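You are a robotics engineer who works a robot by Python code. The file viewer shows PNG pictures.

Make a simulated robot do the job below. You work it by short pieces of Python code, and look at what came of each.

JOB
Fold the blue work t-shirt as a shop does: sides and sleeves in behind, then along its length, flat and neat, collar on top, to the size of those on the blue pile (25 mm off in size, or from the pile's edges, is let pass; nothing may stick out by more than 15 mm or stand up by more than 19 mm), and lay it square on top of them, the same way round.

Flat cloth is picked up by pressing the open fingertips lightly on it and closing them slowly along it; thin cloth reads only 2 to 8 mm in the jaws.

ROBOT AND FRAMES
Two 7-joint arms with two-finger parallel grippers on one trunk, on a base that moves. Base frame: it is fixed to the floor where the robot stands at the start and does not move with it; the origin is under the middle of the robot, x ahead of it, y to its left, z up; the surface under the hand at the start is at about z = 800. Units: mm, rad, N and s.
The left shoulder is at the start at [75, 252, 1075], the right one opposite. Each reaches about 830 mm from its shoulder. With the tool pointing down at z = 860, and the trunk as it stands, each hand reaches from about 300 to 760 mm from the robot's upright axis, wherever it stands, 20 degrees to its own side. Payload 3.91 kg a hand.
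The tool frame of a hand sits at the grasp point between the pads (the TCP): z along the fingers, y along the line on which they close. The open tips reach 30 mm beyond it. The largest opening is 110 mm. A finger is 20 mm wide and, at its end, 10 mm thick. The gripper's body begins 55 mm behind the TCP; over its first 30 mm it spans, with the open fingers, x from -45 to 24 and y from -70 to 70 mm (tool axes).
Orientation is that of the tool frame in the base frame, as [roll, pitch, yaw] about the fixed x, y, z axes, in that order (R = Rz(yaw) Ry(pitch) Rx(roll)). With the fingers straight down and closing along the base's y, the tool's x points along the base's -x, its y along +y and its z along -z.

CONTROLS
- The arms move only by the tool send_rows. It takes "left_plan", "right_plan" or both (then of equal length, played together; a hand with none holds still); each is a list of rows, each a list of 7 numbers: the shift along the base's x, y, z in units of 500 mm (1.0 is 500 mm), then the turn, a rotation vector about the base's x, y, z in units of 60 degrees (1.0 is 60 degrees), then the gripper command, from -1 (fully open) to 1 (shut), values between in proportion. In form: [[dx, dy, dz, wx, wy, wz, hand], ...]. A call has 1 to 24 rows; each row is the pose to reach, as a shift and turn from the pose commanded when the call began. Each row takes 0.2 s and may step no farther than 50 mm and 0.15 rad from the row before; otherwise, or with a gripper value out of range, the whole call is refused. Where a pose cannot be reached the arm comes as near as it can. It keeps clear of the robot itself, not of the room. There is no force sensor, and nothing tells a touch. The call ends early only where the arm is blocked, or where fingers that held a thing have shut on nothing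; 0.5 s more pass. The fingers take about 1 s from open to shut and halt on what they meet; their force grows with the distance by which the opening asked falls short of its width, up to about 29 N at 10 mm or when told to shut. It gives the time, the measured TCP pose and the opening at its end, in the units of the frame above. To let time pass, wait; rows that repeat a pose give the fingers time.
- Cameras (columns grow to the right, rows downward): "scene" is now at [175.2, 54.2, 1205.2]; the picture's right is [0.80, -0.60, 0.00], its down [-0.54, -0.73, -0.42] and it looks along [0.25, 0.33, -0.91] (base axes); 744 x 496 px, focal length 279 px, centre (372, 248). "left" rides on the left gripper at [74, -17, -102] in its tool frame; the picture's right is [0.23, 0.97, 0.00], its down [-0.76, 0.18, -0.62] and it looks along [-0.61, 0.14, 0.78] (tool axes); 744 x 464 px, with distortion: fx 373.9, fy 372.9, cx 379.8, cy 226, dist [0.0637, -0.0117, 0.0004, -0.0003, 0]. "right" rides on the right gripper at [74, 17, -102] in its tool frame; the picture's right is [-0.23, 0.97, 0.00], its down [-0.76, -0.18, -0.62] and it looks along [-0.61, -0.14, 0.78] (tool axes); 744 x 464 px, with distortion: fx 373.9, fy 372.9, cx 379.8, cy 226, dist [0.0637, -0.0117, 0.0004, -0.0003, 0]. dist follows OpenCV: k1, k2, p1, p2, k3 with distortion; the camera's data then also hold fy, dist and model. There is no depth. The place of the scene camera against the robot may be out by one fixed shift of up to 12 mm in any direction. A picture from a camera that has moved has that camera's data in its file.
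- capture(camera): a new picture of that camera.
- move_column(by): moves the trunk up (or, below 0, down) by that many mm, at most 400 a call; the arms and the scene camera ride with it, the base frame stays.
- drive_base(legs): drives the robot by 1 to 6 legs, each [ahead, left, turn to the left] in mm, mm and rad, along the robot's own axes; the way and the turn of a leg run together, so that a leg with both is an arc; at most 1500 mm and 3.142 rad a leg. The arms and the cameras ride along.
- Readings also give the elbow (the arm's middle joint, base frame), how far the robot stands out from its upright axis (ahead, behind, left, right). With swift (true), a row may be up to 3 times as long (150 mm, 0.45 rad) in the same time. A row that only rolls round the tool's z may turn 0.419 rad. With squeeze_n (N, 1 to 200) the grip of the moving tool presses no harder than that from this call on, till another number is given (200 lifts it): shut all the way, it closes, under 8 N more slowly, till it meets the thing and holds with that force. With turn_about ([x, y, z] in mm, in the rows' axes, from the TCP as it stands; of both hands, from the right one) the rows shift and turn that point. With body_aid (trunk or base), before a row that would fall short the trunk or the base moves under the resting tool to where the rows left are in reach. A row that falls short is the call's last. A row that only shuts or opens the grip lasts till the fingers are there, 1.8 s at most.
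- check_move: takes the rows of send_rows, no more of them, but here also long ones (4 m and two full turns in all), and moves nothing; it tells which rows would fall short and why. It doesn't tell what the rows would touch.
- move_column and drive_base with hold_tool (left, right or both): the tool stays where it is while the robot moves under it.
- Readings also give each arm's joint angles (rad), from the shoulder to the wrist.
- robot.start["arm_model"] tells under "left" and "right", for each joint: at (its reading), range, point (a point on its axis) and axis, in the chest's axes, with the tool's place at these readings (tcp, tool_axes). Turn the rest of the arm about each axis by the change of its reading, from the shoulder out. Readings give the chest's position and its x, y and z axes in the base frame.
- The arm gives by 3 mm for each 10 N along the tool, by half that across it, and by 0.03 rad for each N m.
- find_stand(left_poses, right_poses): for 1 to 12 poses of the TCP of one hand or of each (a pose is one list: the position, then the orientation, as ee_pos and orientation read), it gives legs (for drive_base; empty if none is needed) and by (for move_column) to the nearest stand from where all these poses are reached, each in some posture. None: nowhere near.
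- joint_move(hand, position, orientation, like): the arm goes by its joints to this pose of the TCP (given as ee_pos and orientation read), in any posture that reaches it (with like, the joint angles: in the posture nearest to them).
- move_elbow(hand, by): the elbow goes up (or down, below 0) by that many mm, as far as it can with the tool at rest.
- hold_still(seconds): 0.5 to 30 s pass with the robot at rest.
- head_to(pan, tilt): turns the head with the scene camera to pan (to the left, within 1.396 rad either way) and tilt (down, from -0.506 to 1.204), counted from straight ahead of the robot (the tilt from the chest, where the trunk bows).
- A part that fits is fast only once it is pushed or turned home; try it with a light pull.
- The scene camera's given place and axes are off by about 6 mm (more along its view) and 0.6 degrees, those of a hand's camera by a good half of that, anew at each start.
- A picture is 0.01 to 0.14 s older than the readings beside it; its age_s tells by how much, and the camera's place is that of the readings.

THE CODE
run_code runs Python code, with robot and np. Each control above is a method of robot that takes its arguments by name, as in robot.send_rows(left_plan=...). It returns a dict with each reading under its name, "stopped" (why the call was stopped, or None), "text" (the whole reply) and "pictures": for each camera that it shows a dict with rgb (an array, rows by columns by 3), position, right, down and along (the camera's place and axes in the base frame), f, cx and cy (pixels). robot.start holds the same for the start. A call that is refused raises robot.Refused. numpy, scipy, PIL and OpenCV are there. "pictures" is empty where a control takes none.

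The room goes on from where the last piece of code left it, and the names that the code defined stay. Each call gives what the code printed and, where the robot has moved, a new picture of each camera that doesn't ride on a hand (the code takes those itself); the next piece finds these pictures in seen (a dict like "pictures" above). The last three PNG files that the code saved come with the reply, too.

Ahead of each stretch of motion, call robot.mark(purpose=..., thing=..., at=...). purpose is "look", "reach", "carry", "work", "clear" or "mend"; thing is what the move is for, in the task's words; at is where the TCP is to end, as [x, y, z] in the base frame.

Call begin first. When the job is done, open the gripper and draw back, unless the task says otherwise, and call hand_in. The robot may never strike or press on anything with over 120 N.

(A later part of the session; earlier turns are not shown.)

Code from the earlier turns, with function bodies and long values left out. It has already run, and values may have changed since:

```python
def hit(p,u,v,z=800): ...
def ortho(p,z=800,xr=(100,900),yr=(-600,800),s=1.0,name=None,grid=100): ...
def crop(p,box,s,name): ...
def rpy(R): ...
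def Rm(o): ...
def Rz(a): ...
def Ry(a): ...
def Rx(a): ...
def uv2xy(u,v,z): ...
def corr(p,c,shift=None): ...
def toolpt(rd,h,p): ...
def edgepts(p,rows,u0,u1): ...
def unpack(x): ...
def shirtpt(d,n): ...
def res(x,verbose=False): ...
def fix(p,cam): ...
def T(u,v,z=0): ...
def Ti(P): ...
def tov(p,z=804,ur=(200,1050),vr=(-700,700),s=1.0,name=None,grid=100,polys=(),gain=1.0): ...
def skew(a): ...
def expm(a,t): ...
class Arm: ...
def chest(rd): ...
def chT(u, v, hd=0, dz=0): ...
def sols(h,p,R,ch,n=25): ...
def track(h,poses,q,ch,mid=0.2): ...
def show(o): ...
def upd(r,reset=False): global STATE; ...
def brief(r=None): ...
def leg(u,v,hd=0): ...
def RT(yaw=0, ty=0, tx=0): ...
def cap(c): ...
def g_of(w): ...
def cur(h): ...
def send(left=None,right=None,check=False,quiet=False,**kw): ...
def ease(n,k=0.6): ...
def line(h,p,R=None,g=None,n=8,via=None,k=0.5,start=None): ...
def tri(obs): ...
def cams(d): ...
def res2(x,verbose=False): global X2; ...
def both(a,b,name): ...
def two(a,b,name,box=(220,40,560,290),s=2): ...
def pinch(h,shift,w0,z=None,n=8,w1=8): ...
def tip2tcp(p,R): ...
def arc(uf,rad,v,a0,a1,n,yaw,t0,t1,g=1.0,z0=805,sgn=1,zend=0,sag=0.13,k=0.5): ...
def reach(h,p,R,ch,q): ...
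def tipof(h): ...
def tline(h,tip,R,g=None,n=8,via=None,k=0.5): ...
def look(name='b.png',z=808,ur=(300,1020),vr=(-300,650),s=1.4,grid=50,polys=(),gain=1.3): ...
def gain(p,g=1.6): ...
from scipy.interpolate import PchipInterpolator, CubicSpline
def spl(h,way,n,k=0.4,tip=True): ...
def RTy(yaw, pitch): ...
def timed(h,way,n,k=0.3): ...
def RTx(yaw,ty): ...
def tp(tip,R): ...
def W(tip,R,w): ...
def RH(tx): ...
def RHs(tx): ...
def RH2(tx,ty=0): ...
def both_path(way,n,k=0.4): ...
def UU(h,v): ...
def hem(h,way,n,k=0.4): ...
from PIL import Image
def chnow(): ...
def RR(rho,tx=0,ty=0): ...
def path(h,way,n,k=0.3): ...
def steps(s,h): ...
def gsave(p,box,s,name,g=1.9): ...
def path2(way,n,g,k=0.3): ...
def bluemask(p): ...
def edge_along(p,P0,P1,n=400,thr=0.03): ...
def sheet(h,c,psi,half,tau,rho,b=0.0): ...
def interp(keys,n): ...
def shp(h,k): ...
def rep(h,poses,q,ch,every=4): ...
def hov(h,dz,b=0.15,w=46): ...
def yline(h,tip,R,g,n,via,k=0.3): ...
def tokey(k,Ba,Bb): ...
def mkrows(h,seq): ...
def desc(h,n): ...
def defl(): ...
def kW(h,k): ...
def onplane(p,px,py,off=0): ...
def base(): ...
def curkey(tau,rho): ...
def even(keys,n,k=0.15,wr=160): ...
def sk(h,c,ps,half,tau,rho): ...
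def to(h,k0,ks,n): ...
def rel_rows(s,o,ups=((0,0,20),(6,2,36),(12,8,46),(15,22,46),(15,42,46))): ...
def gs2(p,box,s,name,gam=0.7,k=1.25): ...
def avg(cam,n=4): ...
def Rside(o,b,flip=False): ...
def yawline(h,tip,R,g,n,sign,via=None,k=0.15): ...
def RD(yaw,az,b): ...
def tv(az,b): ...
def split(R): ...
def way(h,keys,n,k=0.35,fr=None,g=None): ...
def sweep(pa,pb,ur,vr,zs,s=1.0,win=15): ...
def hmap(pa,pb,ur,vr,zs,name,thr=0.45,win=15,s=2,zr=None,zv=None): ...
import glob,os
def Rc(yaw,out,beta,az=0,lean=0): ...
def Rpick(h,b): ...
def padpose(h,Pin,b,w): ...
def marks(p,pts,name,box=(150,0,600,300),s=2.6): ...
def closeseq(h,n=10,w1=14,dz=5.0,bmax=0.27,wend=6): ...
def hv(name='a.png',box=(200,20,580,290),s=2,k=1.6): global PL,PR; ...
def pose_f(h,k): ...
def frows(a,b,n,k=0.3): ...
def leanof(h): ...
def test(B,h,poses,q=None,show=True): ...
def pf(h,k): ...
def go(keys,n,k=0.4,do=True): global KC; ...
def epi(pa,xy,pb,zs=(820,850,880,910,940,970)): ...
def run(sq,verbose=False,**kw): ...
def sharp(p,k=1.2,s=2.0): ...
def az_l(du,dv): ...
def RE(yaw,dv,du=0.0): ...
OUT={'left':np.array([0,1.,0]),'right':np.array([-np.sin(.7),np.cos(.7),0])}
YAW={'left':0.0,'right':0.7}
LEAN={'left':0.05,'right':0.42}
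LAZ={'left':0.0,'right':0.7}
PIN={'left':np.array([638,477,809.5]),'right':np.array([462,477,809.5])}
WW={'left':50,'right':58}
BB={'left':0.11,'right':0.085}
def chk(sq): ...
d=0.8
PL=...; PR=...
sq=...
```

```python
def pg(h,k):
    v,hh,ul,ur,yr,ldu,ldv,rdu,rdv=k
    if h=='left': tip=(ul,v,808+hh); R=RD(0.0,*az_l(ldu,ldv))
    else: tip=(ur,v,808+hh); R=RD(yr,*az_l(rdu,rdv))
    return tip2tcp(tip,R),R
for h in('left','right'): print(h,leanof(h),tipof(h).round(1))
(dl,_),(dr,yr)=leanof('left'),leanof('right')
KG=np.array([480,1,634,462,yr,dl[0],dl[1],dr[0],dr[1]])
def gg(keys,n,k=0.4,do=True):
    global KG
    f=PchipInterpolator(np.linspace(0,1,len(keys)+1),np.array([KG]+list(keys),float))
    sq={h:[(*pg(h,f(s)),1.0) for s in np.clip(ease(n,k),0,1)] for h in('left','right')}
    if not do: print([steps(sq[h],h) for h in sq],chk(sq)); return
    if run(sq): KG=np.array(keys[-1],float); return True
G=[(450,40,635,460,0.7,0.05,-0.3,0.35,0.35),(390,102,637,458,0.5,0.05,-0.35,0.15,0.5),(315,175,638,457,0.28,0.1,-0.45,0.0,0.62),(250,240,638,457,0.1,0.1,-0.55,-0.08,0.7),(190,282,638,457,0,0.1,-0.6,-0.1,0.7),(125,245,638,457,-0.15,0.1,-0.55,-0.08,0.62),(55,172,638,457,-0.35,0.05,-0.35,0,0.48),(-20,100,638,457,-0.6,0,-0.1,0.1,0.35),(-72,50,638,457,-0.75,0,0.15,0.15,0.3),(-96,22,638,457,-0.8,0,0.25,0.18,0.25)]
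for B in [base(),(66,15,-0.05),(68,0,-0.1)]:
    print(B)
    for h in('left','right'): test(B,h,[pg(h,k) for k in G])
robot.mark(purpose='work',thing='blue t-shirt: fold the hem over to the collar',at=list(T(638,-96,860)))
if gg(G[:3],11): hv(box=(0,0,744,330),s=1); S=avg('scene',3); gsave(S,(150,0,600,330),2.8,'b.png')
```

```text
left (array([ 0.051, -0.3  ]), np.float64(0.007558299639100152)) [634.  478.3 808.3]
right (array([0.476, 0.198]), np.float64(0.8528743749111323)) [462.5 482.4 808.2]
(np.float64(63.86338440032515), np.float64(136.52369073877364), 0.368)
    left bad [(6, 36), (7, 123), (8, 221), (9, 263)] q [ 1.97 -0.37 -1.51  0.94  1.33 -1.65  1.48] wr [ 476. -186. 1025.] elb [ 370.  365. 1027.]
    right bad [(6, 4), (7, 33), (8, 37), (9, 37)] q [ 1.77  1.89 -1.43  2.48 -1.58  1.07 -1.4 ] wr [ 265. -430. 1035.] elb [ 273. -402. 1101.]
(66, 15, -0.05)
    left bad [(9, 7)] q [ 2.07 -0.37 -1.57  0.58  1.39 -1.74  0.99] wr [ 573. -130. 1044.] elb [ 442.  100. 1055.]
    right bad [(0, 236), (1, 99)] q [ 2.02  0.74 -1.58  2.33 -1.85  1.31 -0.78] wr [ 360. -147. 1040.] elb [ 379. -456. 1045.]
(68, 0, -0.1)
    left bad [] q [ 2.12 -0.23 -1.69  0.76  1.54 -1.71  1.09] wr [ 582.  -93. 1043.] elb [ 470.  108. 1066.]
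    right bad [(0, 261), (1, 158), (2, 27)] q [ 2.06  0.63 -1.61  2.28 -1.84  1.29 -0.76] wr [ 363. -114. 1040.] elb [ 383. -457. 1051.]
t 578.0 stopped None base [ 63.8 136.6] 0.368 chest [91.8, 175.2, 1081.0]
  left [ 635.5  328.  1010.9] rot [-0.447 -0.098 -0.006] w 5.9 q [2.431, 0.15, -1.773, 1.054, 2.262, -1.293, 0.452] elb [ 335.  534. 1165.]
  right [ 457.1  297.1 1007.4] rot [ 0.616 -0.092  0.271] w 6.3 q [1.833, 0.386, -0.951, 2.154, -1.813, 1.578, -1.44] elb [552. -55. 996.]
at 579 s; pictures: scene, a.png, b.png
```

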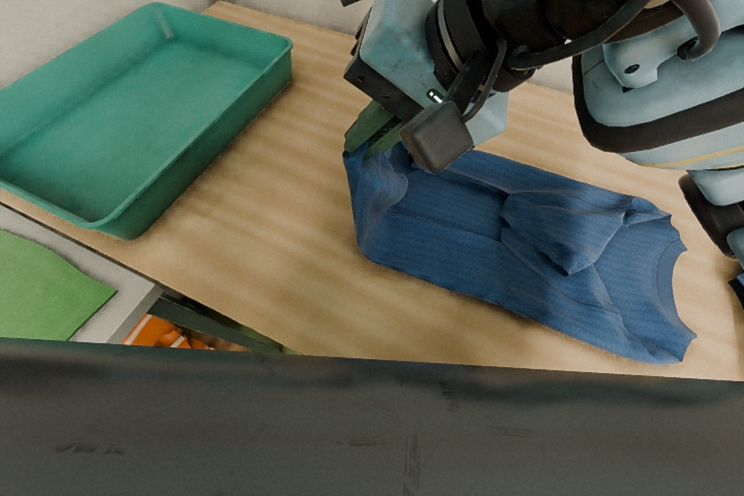

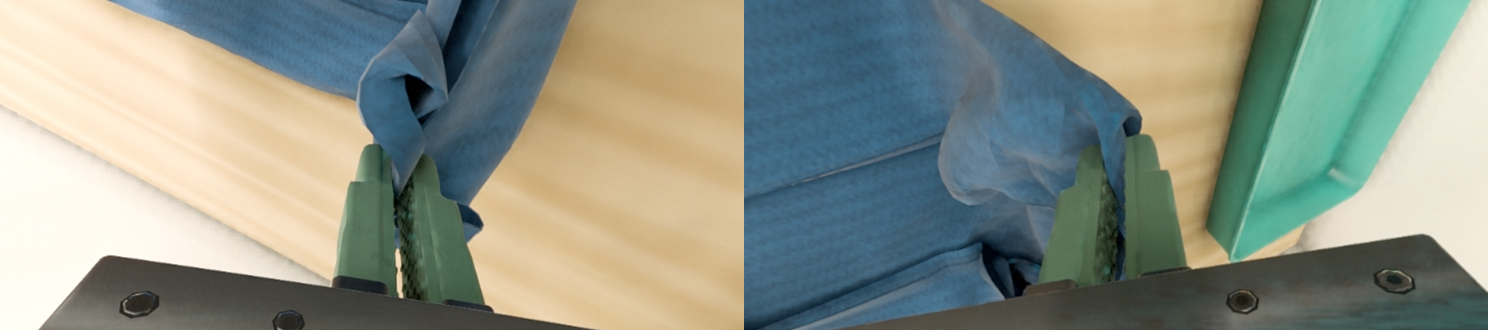

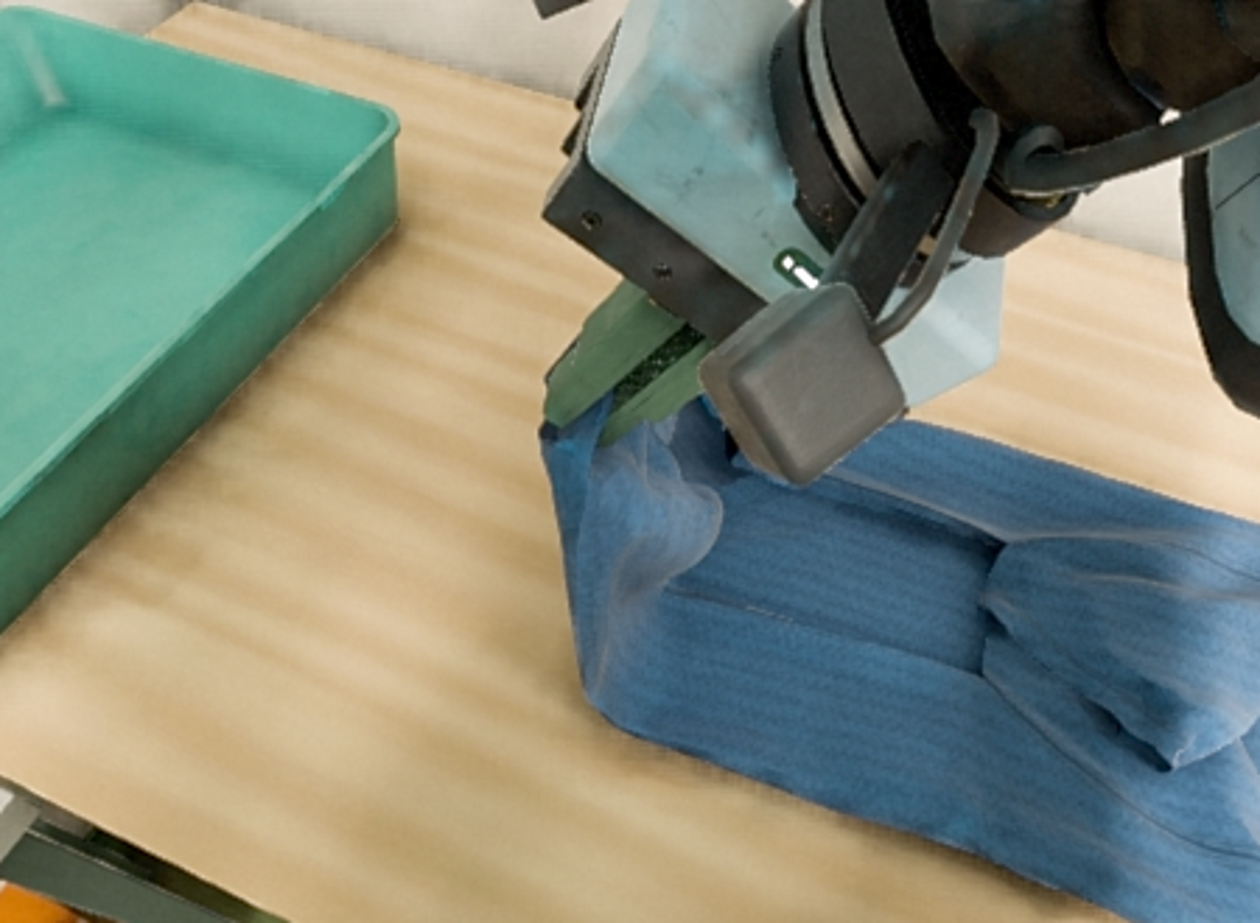

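```python
keys=[(250,240,639,452,0.1,0.1,-0.55,-0.08,0.7),(190,280,640,450,0,0.1,-0.62,-0.1,0.7),(135,252,640,450,-0.12,0.12,-0.7,-0.08,0.66),(100,218,640,450,-0.22,0.12,-0.72,-0.06,0.62)]
if gg(keys,13): hv(box=(0,0,744,330),s=1); S=avg('scene',3); gsave(S,(300,0,744,380),2.8,'b.png')
```

```text
t 582.3 stopped None base [ 63.8 136.5] 0.368 chest [91.7, 174.8, 1080.5]
  left [ 636.7  119.6 1048.7] rot [-0.718 -0.121 -0.003] w 5.6 q [2.251, -0.208, -1.328, 0.888, 1.984, -1.239, 0.71] elb [ 374.  423. 1117.]
  right [ 451.9   82.2 1050.4] rot [ 0.61   0.128 -0.212] w 6.3 q [1.62, 0.979, -0.379, 2.45, -1.215, 1.639, -1.124] elb [ 497. -257. 1000.]
at 583 s; pictures: scene, a.png, b.png
```

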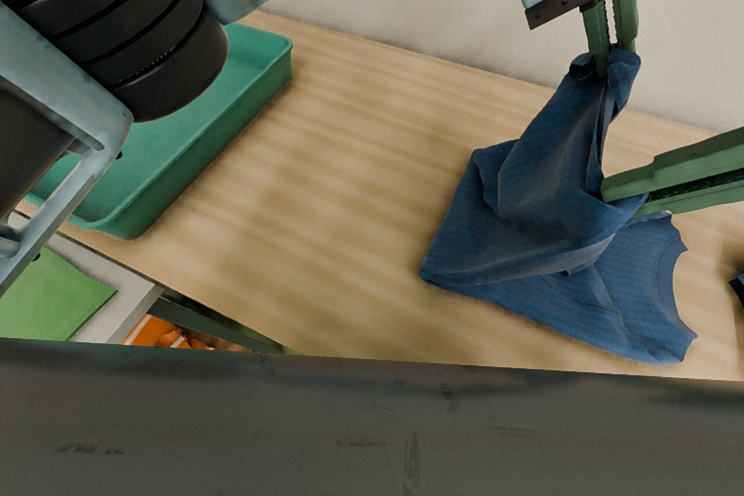

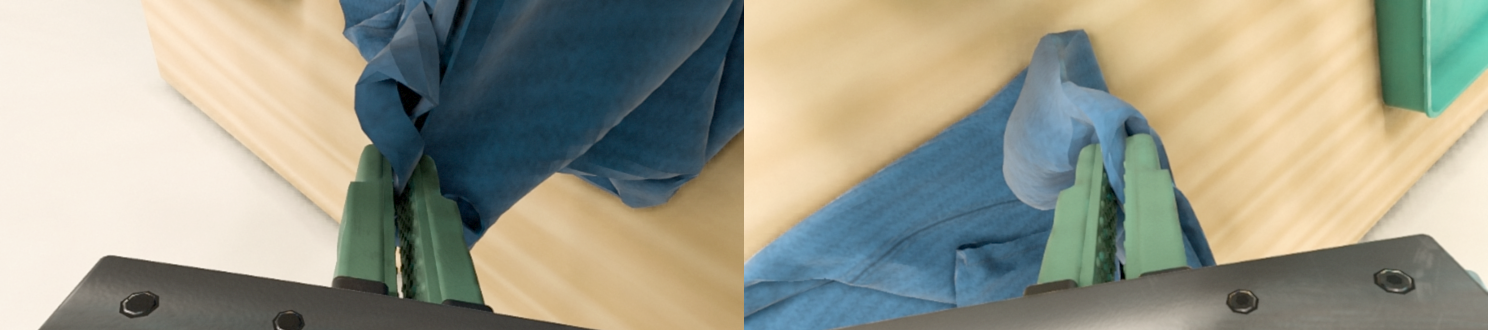

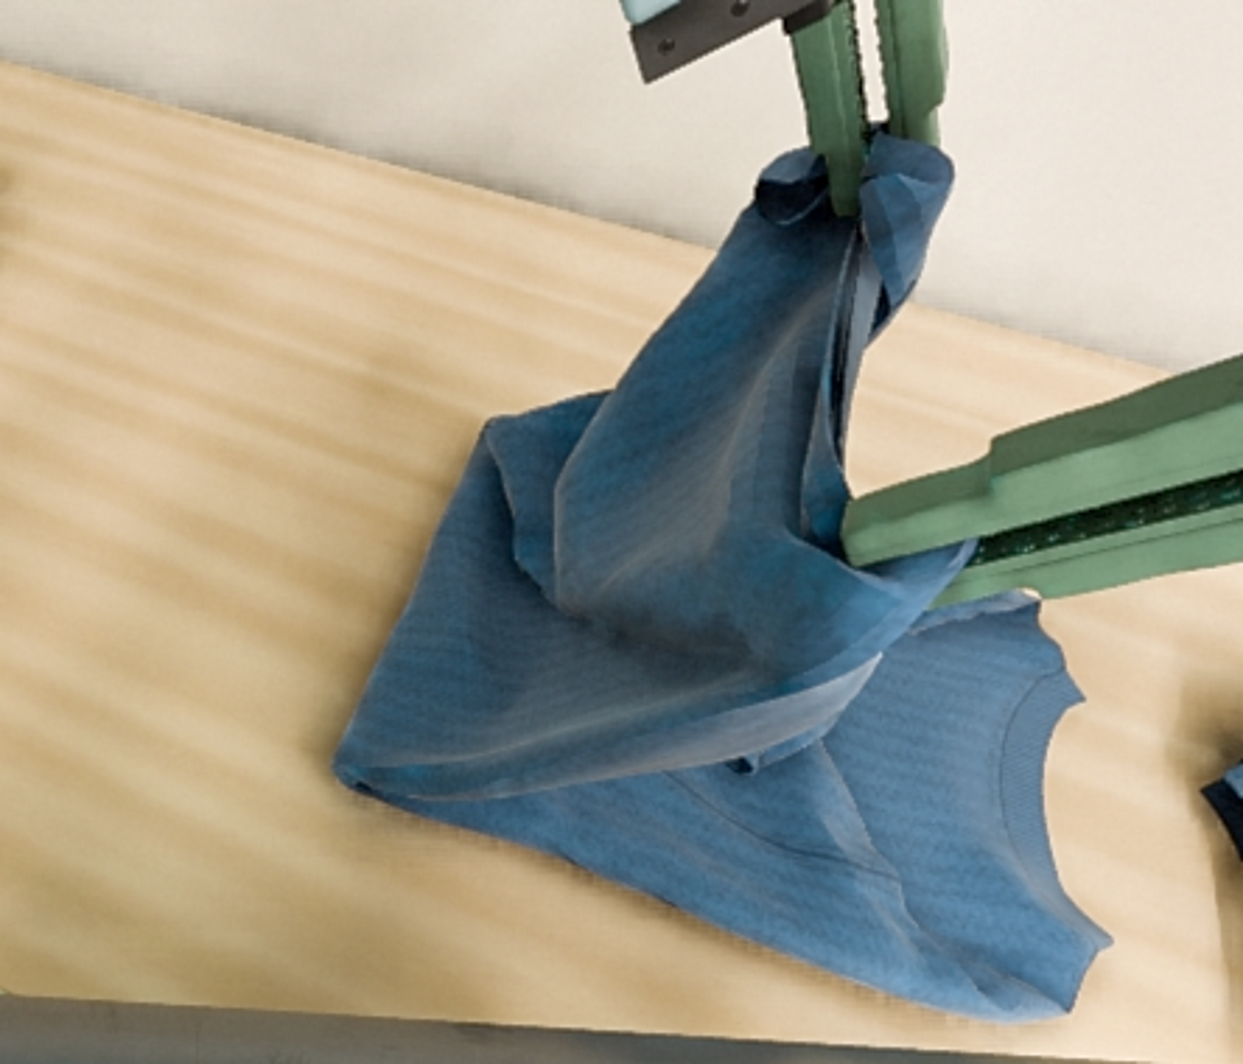

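```python
for nm,xy,z in(('fold far',(474,151),815),('fold near',(419.5,274),812),('tip far',(687.5,250),803),('tip near',(697.5,336),806),('sh far',(671,214),812),('sh near',(681.5,361),818)): print(nm,Ti(hit(S,*xy,z)).round(0))
l=leg(70,-25,-0.2); print(l)
r=robot.drive_base(legs=[l],hold_tool='both'); print(r['stopped']); upd(r,True); brief()
print([tipof(h).round(0) for h in('left','right')])
```

```text
fold far [701. 197. 815.]
fold near [430. 206. 812.]
tip far [ 650. -166.  803.]
tip near [ 506. -168.  806.]
sh far [ 704. -136.  812.]
sh near [ 455. -135.  818.]
[-7.439904619990926, -163.68578117002127, -0.5680000000000001]
None
t 587.9 stopped None base [ 73.7 -23.5] -0.199 chest [134.1, -14.5, 1081.6]
  left [ 636.7  119.9 1048.7] rot [-0.722 -0.119 -0.003] w 5.6 q [2.18, 1.131, -1.279, 1.827, 2.026, -1.244, 0.913] elb [ 416.  457. 1089.]
  right [ 451.9   82.6 1050.4] rot [ 0.611  0.126 -0.218] w 6.3 q [1.974, -0.126, -1.018, 1.703, -1.606, 1.534, -1.339] elb [ 430. -286. 1038.]
[array([ 640.,  100., 1026.]), array([ 450.,  100., 1026.])]
at 588 s; pictures: scene
```

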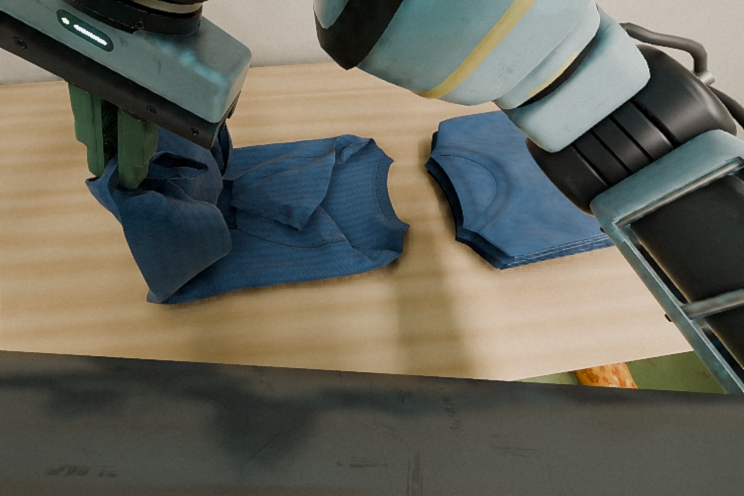

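```python
S=avg('scene',5); tov(S,z=808,ur=(380,760),vr=(-280,240),s=2.6,name='a.png',grid=50,gain=1.6); gsave(S,(60,60,460,330),3.2,'b.png'); S17=S
```

```text
at 589 s; pictures: a.png, b.png
```

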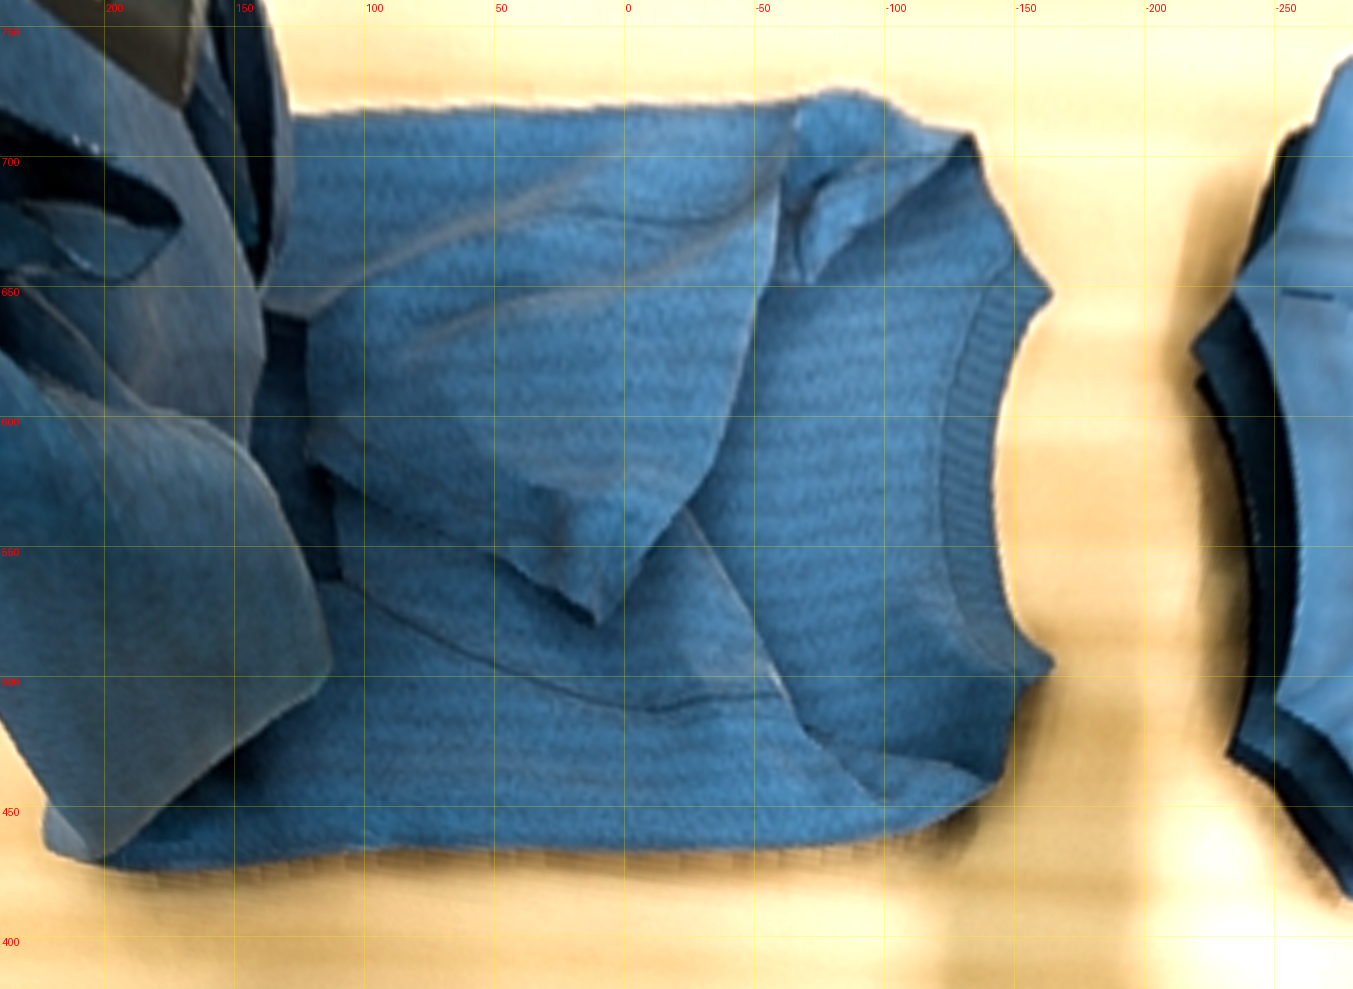

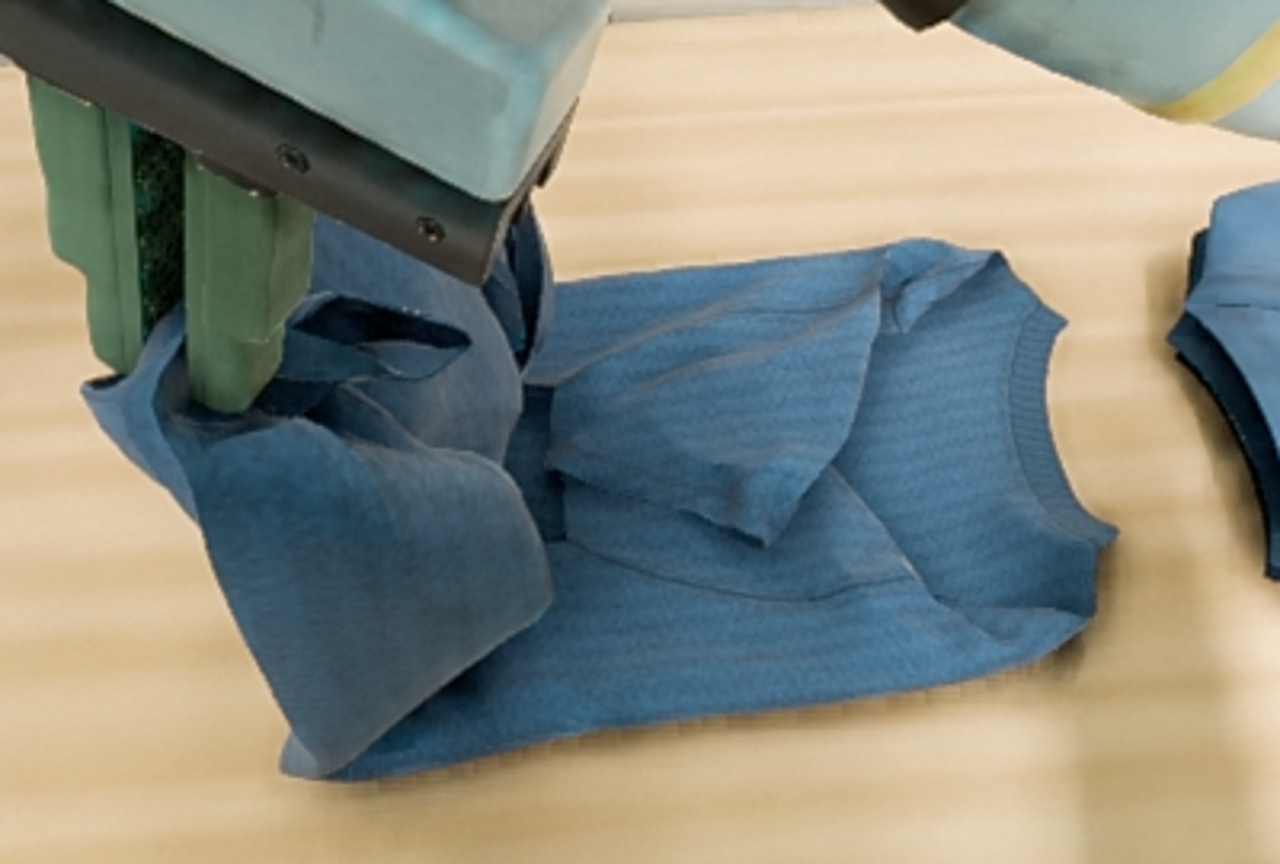

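```python
keys=[(42,175,644,455,-0.38,0.08,-0.45,0,0.5),(-18,120,648,460,-0.58,0.04,-0.15,0.1,0.38),(-66,68,651,463,-0.74,0,0.1,0.17,0.3),(-94,36,652,464,-0.8,0,0.22,0.2,0.25)]
if gg(keys,14):
    hv(box=(0,0,744,400),s=1); S=avg('scene',4); gsave(S,(80,60,480,330),3.2,'b.png')
```

```text
t 591.9 stopped None base [ 73.7 -23.6] -0.199 chest [133.9, -14.8, 1082.1]
  left [ 651.5 -101.3  873. ] rot [ 0.222 -0.004  0.004] w 5.6 q [2.192, 0.072, -1.735, 1.121, 1.627, -1.665, 1.237] elb [ 522.  135. 1089.]
  right [ 458.2 -102.1  872.1] rot [ 0.318 -0.084 -0.789] w 6.3 q [1.759, 0.379, -1.281, 2.168, -1.955, 1.609, -0.869] elb [ 374. -442.  965.]
at 594 s; pictures: scene, a.png, b.png
```

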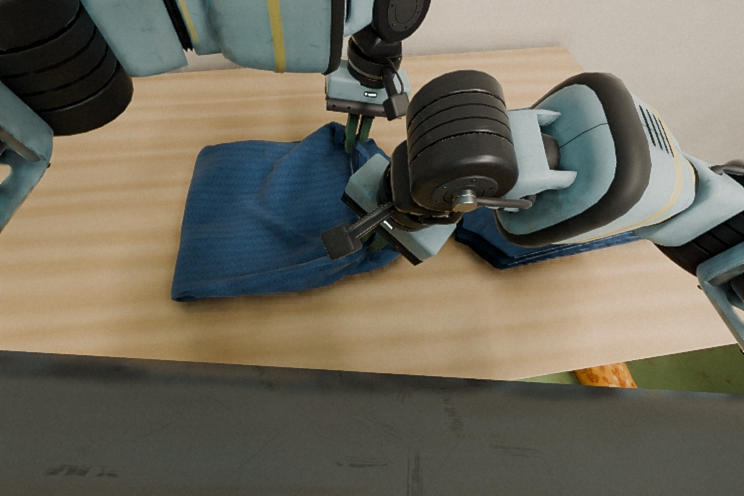

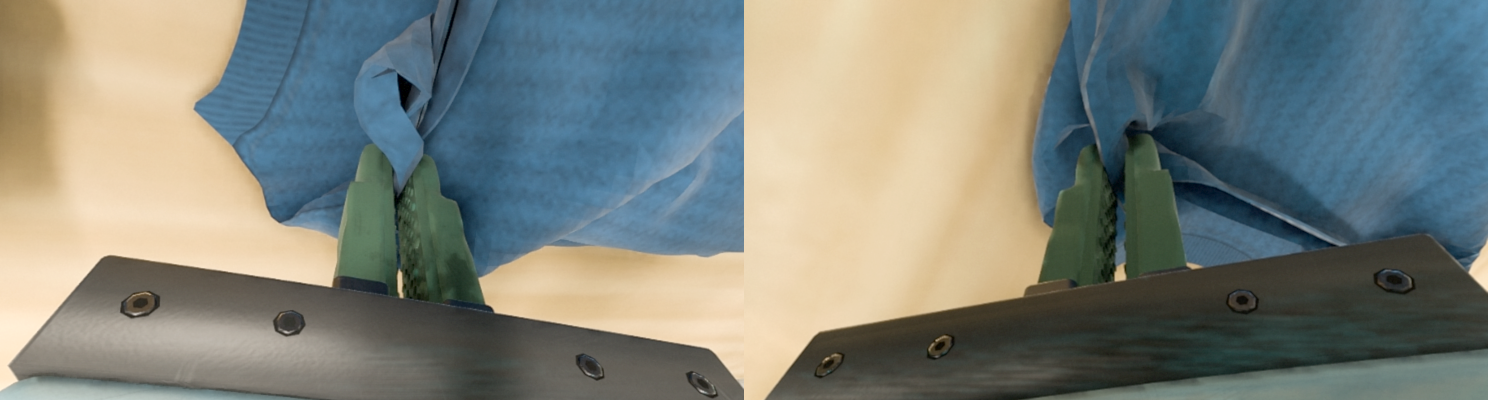

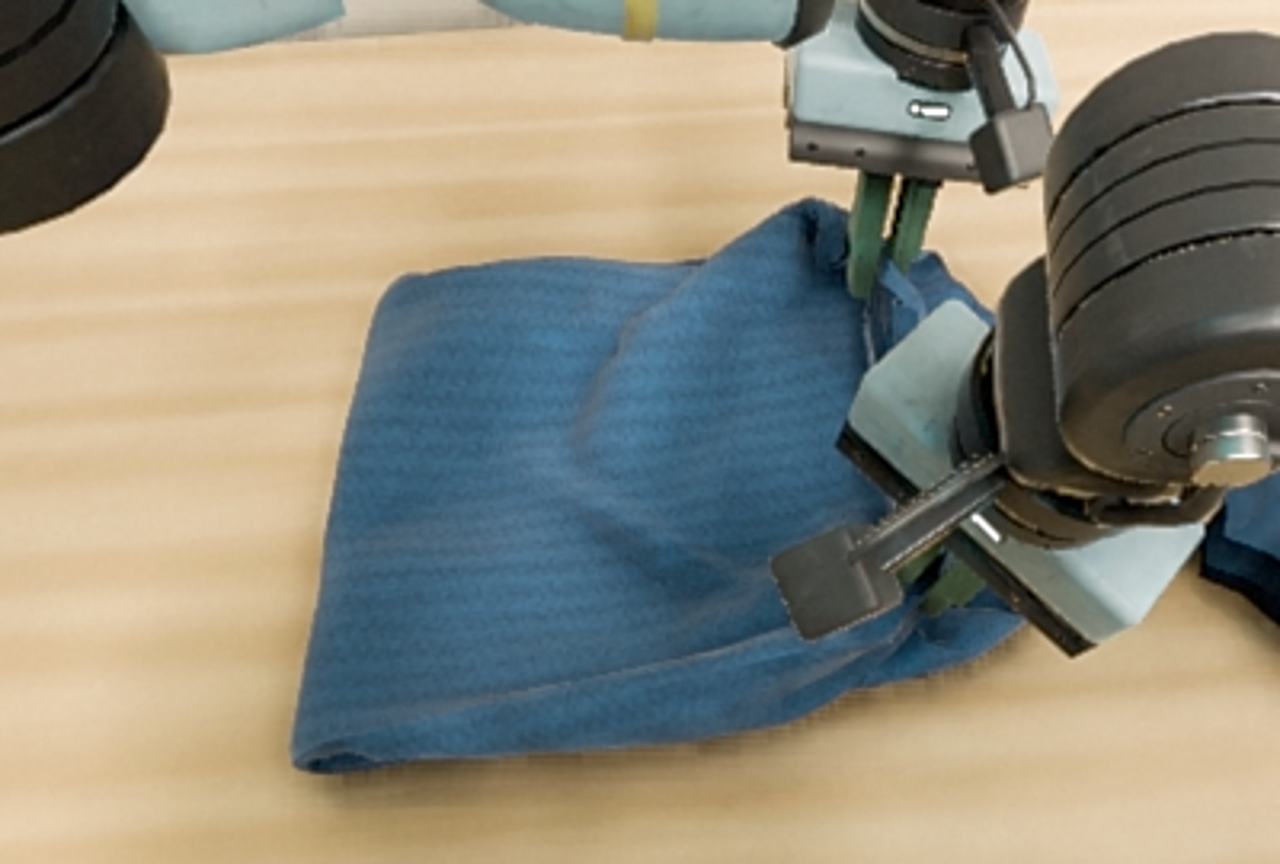

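```python
for nm,xy,z in(('fold far',(201,152),820),('fold near',(172,297),812),('fold mid',(182,225),818)): print(nm,Ti(hit(S,*xy,z)).round(0))
print('collar tip far',Ti(hit(PL,194,107,804)).round(0),'far shoulder',Ti(hit(PL,280,222,812)).round(0))
gsave(PL,(150,0,744,330),2.2,'a.png'); gsave(PR,(200,0,744,330),2.2,'b.png'); defl()
```

```text
fold far [700. 178. 820.]
fold near [433. 187. 812.]
fold mid [548. 188. 818.]
collar tip far [ 653. -171.  804.] far shoulder [ 705. -135.  812.]
left defl [-0.5 -0.8 -0.3] pads [array([651.6, -97.5, 843.1]), array([651.5, -92. , 844.3])]
right defl [ 0.1 -0.7 -0.4] pads [array([461.8, -96.6, 842.6]), array([466.1, -92.5, 844.6])]
at 594 s; pictures: a.png, b.png
```

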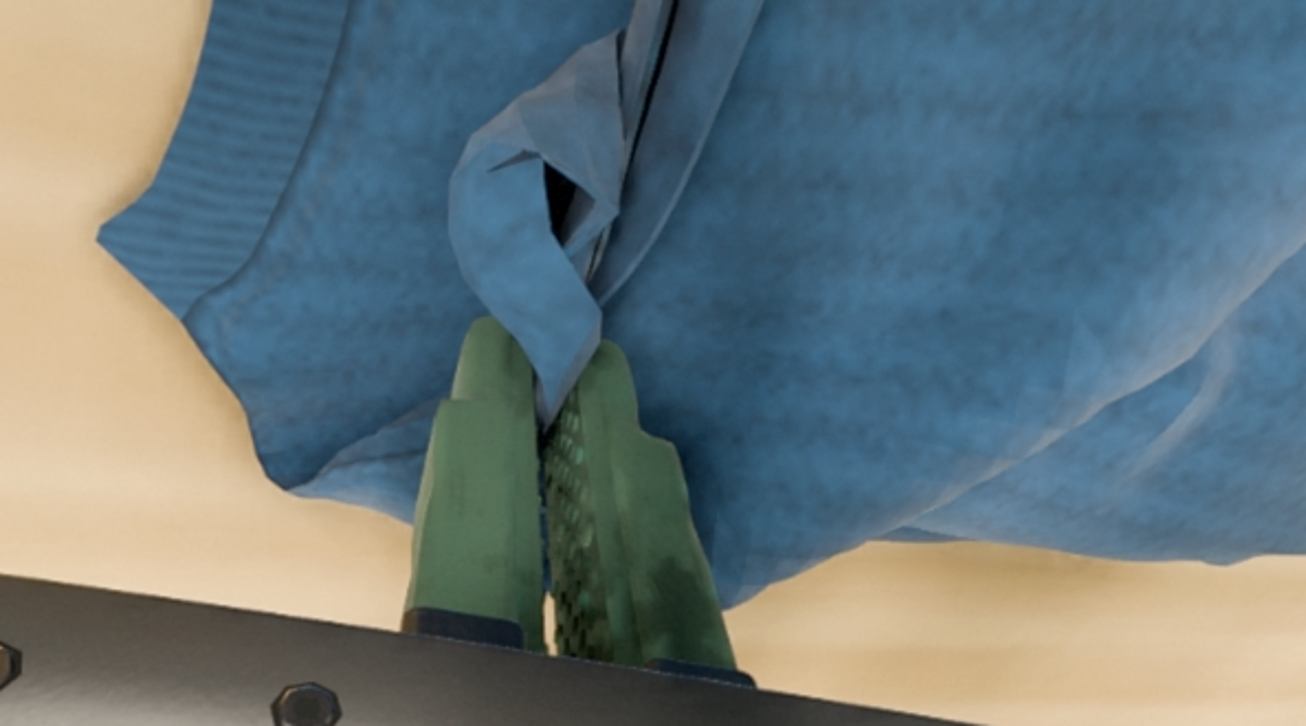

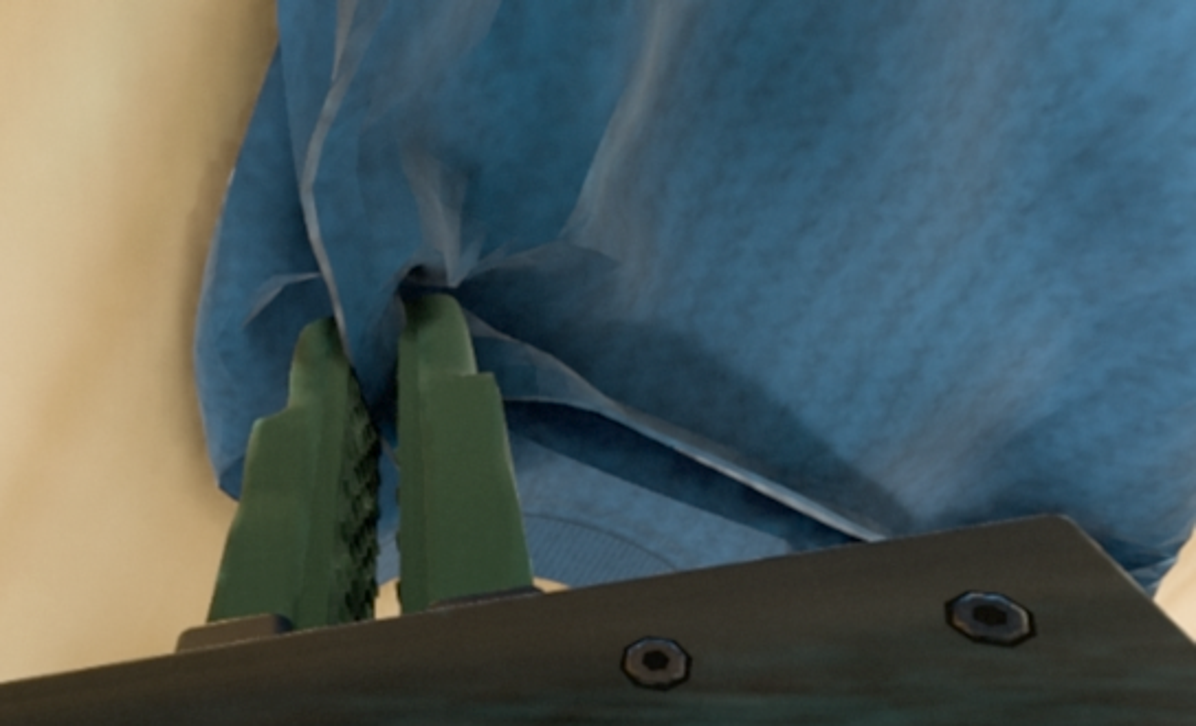

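```python
sl=way('left',[((652,-99,822),-0.45,*az_l(0.1,0.52))],5,k=0.5); sr=way('right',[((464,-98,826),-0.8,*az_l(0.32,0.45))],5,k=0.5)
for s,o in((sl,np.array([-0.25,-0.97,0])),(sr,np.array([-0.65,-0.76,0]))):
    a,R,_=s[-1]; s+=[(a+[0,0,1],R,g_of(14)),(a+o*6+[0,0,3],R,g_of(22)),(a+o*18+[0,0,7],R,g_of(26)),(a+o*30+[0,0,16],R,g_of(28)),(a+o*36+[0,0,34],R,g_of(32))]
R2=RD(-1.55,*az_l(0.05,0.2)); sl+=line('left',tip2tcp((668,-125,925),R2),R2,g_of(50),n=9,start=sl[-1],k=0.3)
R2=RD(-0.3,*az_l(0.1,0.2)); sr+=line('right',tip2tcp((465,-135,905),R2),R2,g_of(50),n=9,start=sr[-1],k=0.3)
robot.mark(purpose='clear',thing='hem of the blue t-shirt',at=list(T(666,-130,954)))
if run({'left':sl,'right':sr}):
    PL=avg('left',4); PR=avg('right',4); S=avg('scene',4); gsave(PL,(0,0,744,400),1.8,'a.png'); gsave(PR,(0,0,744,400),1.8,'b.png'); gsave(S,(120,60,480,330),3.4,'c.png')
```

```text
t 599.4 stopped None base [ 73.7 -23.6] -0.199 chest [134.1, -14.8, 1081.4]
  left [ 666.5 -131.   954.5] rot [ 0.194  0.111 -1.544] w 51.1 q [2.208, -0.033, -1.471, 0.941, 1.452, -1.857, -0.401] elb [ 512.  101. 1101.]
  right [ 461.7 -141.2  933.9] rot [ 0.215 -0.071 -0.302] w 51.1 q [1.934, 0.447, -1.215, 2.121, -1.653, 1.677, -1.41] elb [ 376. -465. 1022.]
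at 599 s; pictures: scene, a.png, b.png, c.png
```

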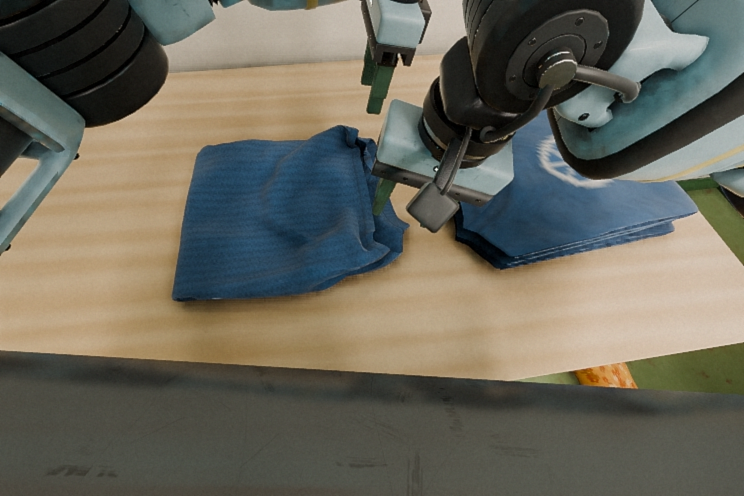

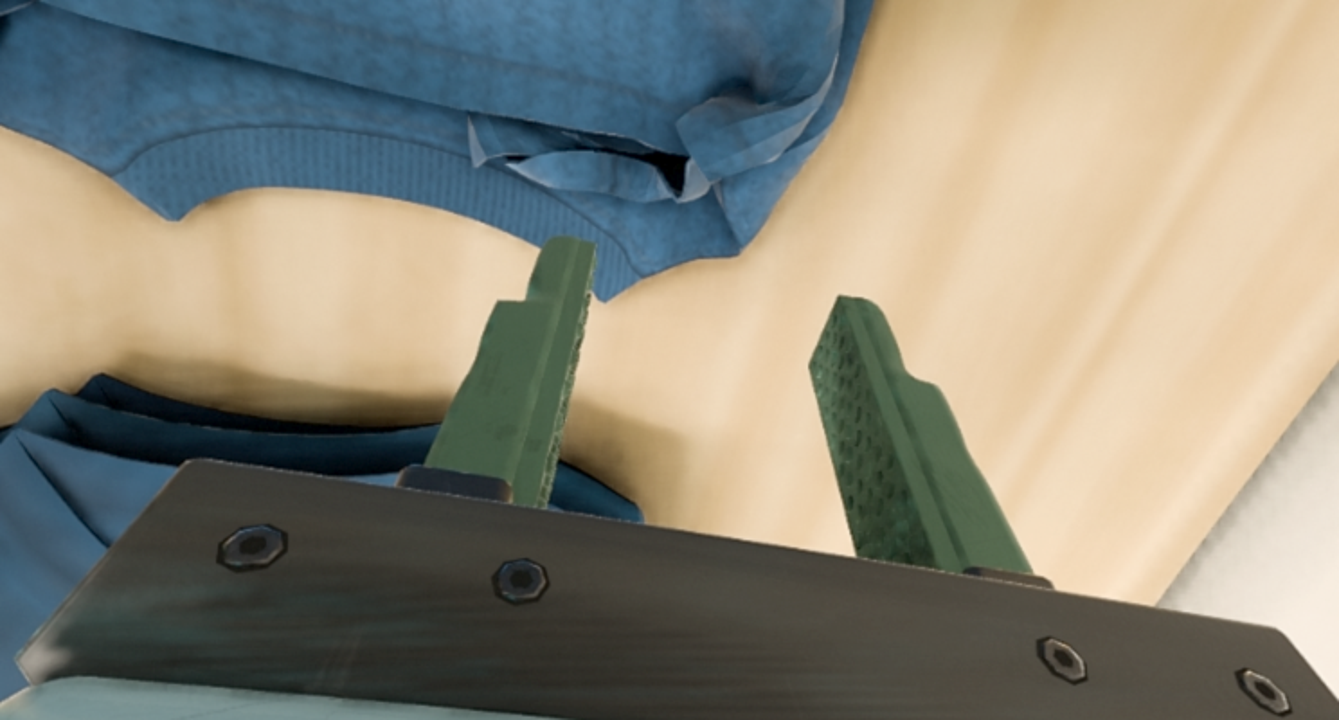

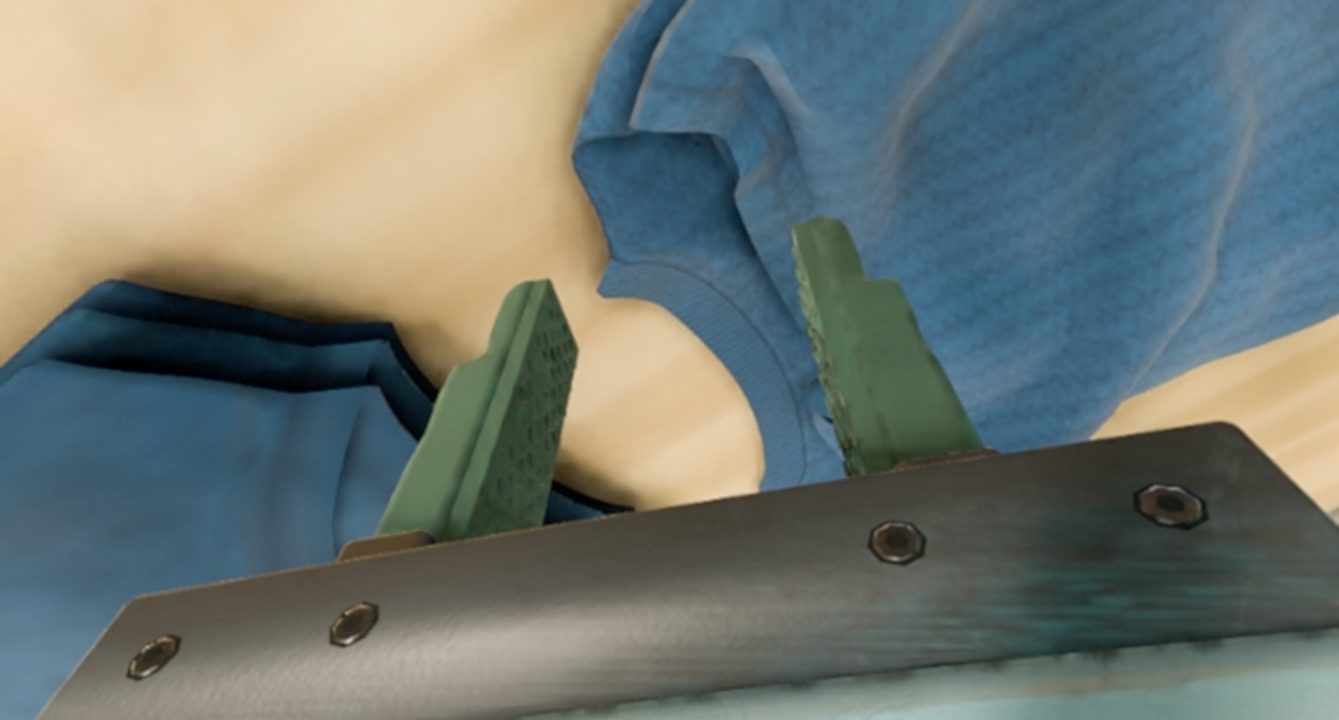

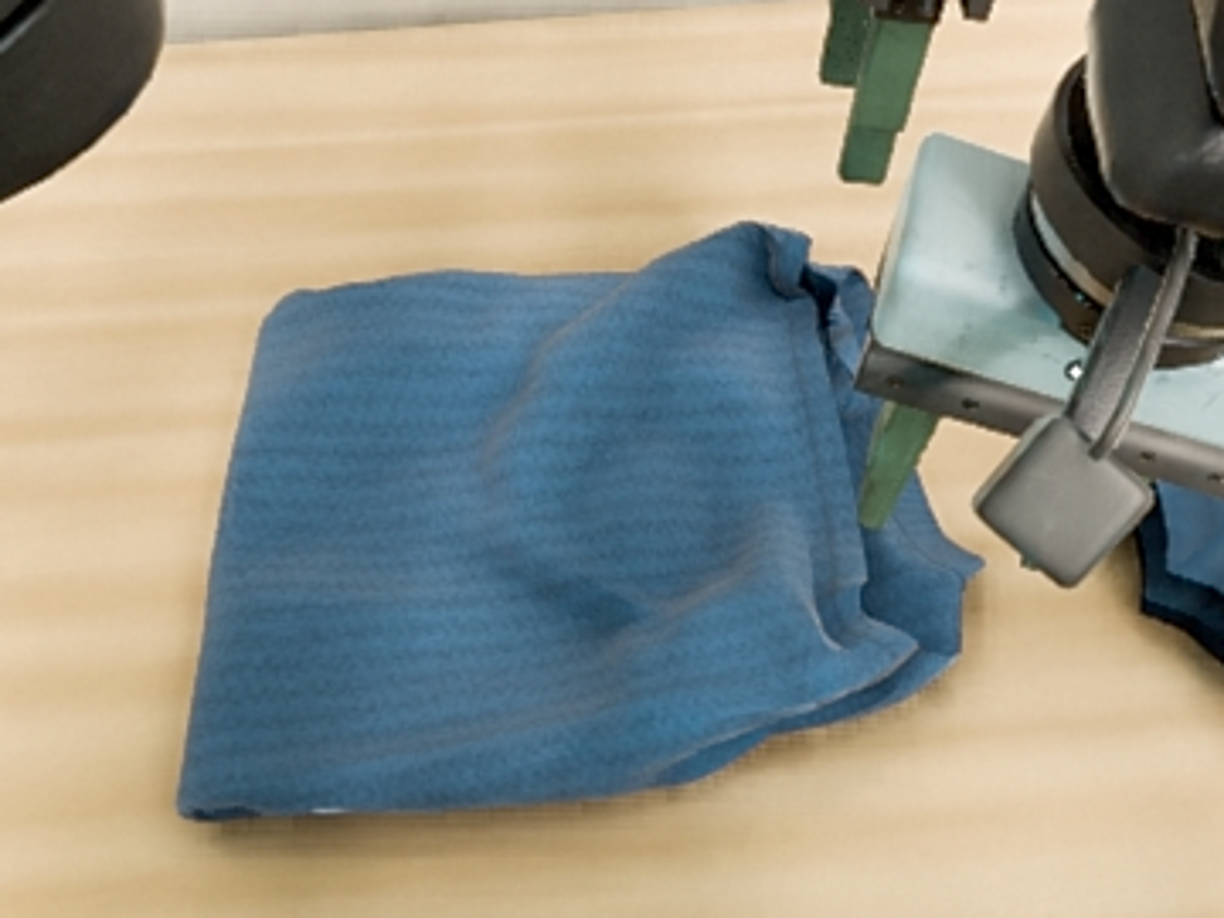

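```python
S18,PL18,PR18=S,PL,PR
tov(PL,z=815,ur=(440,760),vr=(-200,-20),s=3.6,name='a.png',grid=20,gain=1.6); tov(PR,z=815,ur=(400,720),vr=(-200,-20),s=3.6,name='b.png',grid=20,gain=1.5)
I=[Image.open(n) for n in('a.png','b.png')]; J=Image.new('RGB',(I[0].width*2,I[0].height)); J.paste(I[0],(0,0)); J.paste(I[1],(I[0].width,0)); J.save('b.png'); os.remove('a.png')
f=lambda x,y:(120+x/3.4,60+y/3.4)
print('near corner',tri([(S,*f(918,645)),(PR,630/1.8,126/1.8)]))
print('near hem kink',tri([(S,*f(864,584)),(PR,736/1.8,195/1.8)]))
print('near shoulder',tri([(S,*f(961,654)),(PR,573/1.8,155/1.8)]))
print('near tip',tri([(S,*f(984,563)),(PR,597/1.8,293/1.8),(PL,177/1.8,221/1.8)]))
print('far curl',tri([(S,*f(785,295)),(PL,676/1.8,124/1.8)]))
print('far curl2',tri([(S,*f(810,240)),(PL,772/1.8,163/1.8)]))
Z,Cc=hmap(S,PR,(400,720),(-160,140),np.arange(800,870,1.),'c.png',thr=0.35,s=2,win=20,zv=820)
```

```text
near corner (array([ 454. , -123.4,  832.5]), [array([0.2, 0.1]), array([0.7, 0.1])])
near hem kink (array([ 496.6, -106.2,  817.1]), [array([-0.2, -0.5]), array([-1. , -0.9])])
near shoulder (array([ 456.7, -143.9,  813.4]), [array([-0.3, -0.1]), array([-0.8, -0. ])])
near tip (array([ 504.3, -168.1,  808.7]), [array([ 1.7, -0.2]), array([-1.2,  2.6]), array([-0.6, -7.6])])
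far curl (array([660.5, -94.7, 836.4]), [array([ 3.1, -0.5]), array([  2. , -10.6])])
far curl2 (array([ 692.3, -105.1,  841.4]), [array([-0.6,  0.1]), array([-0.6,  2.1])])
at 599 s; pictures: b.png, c.png
```

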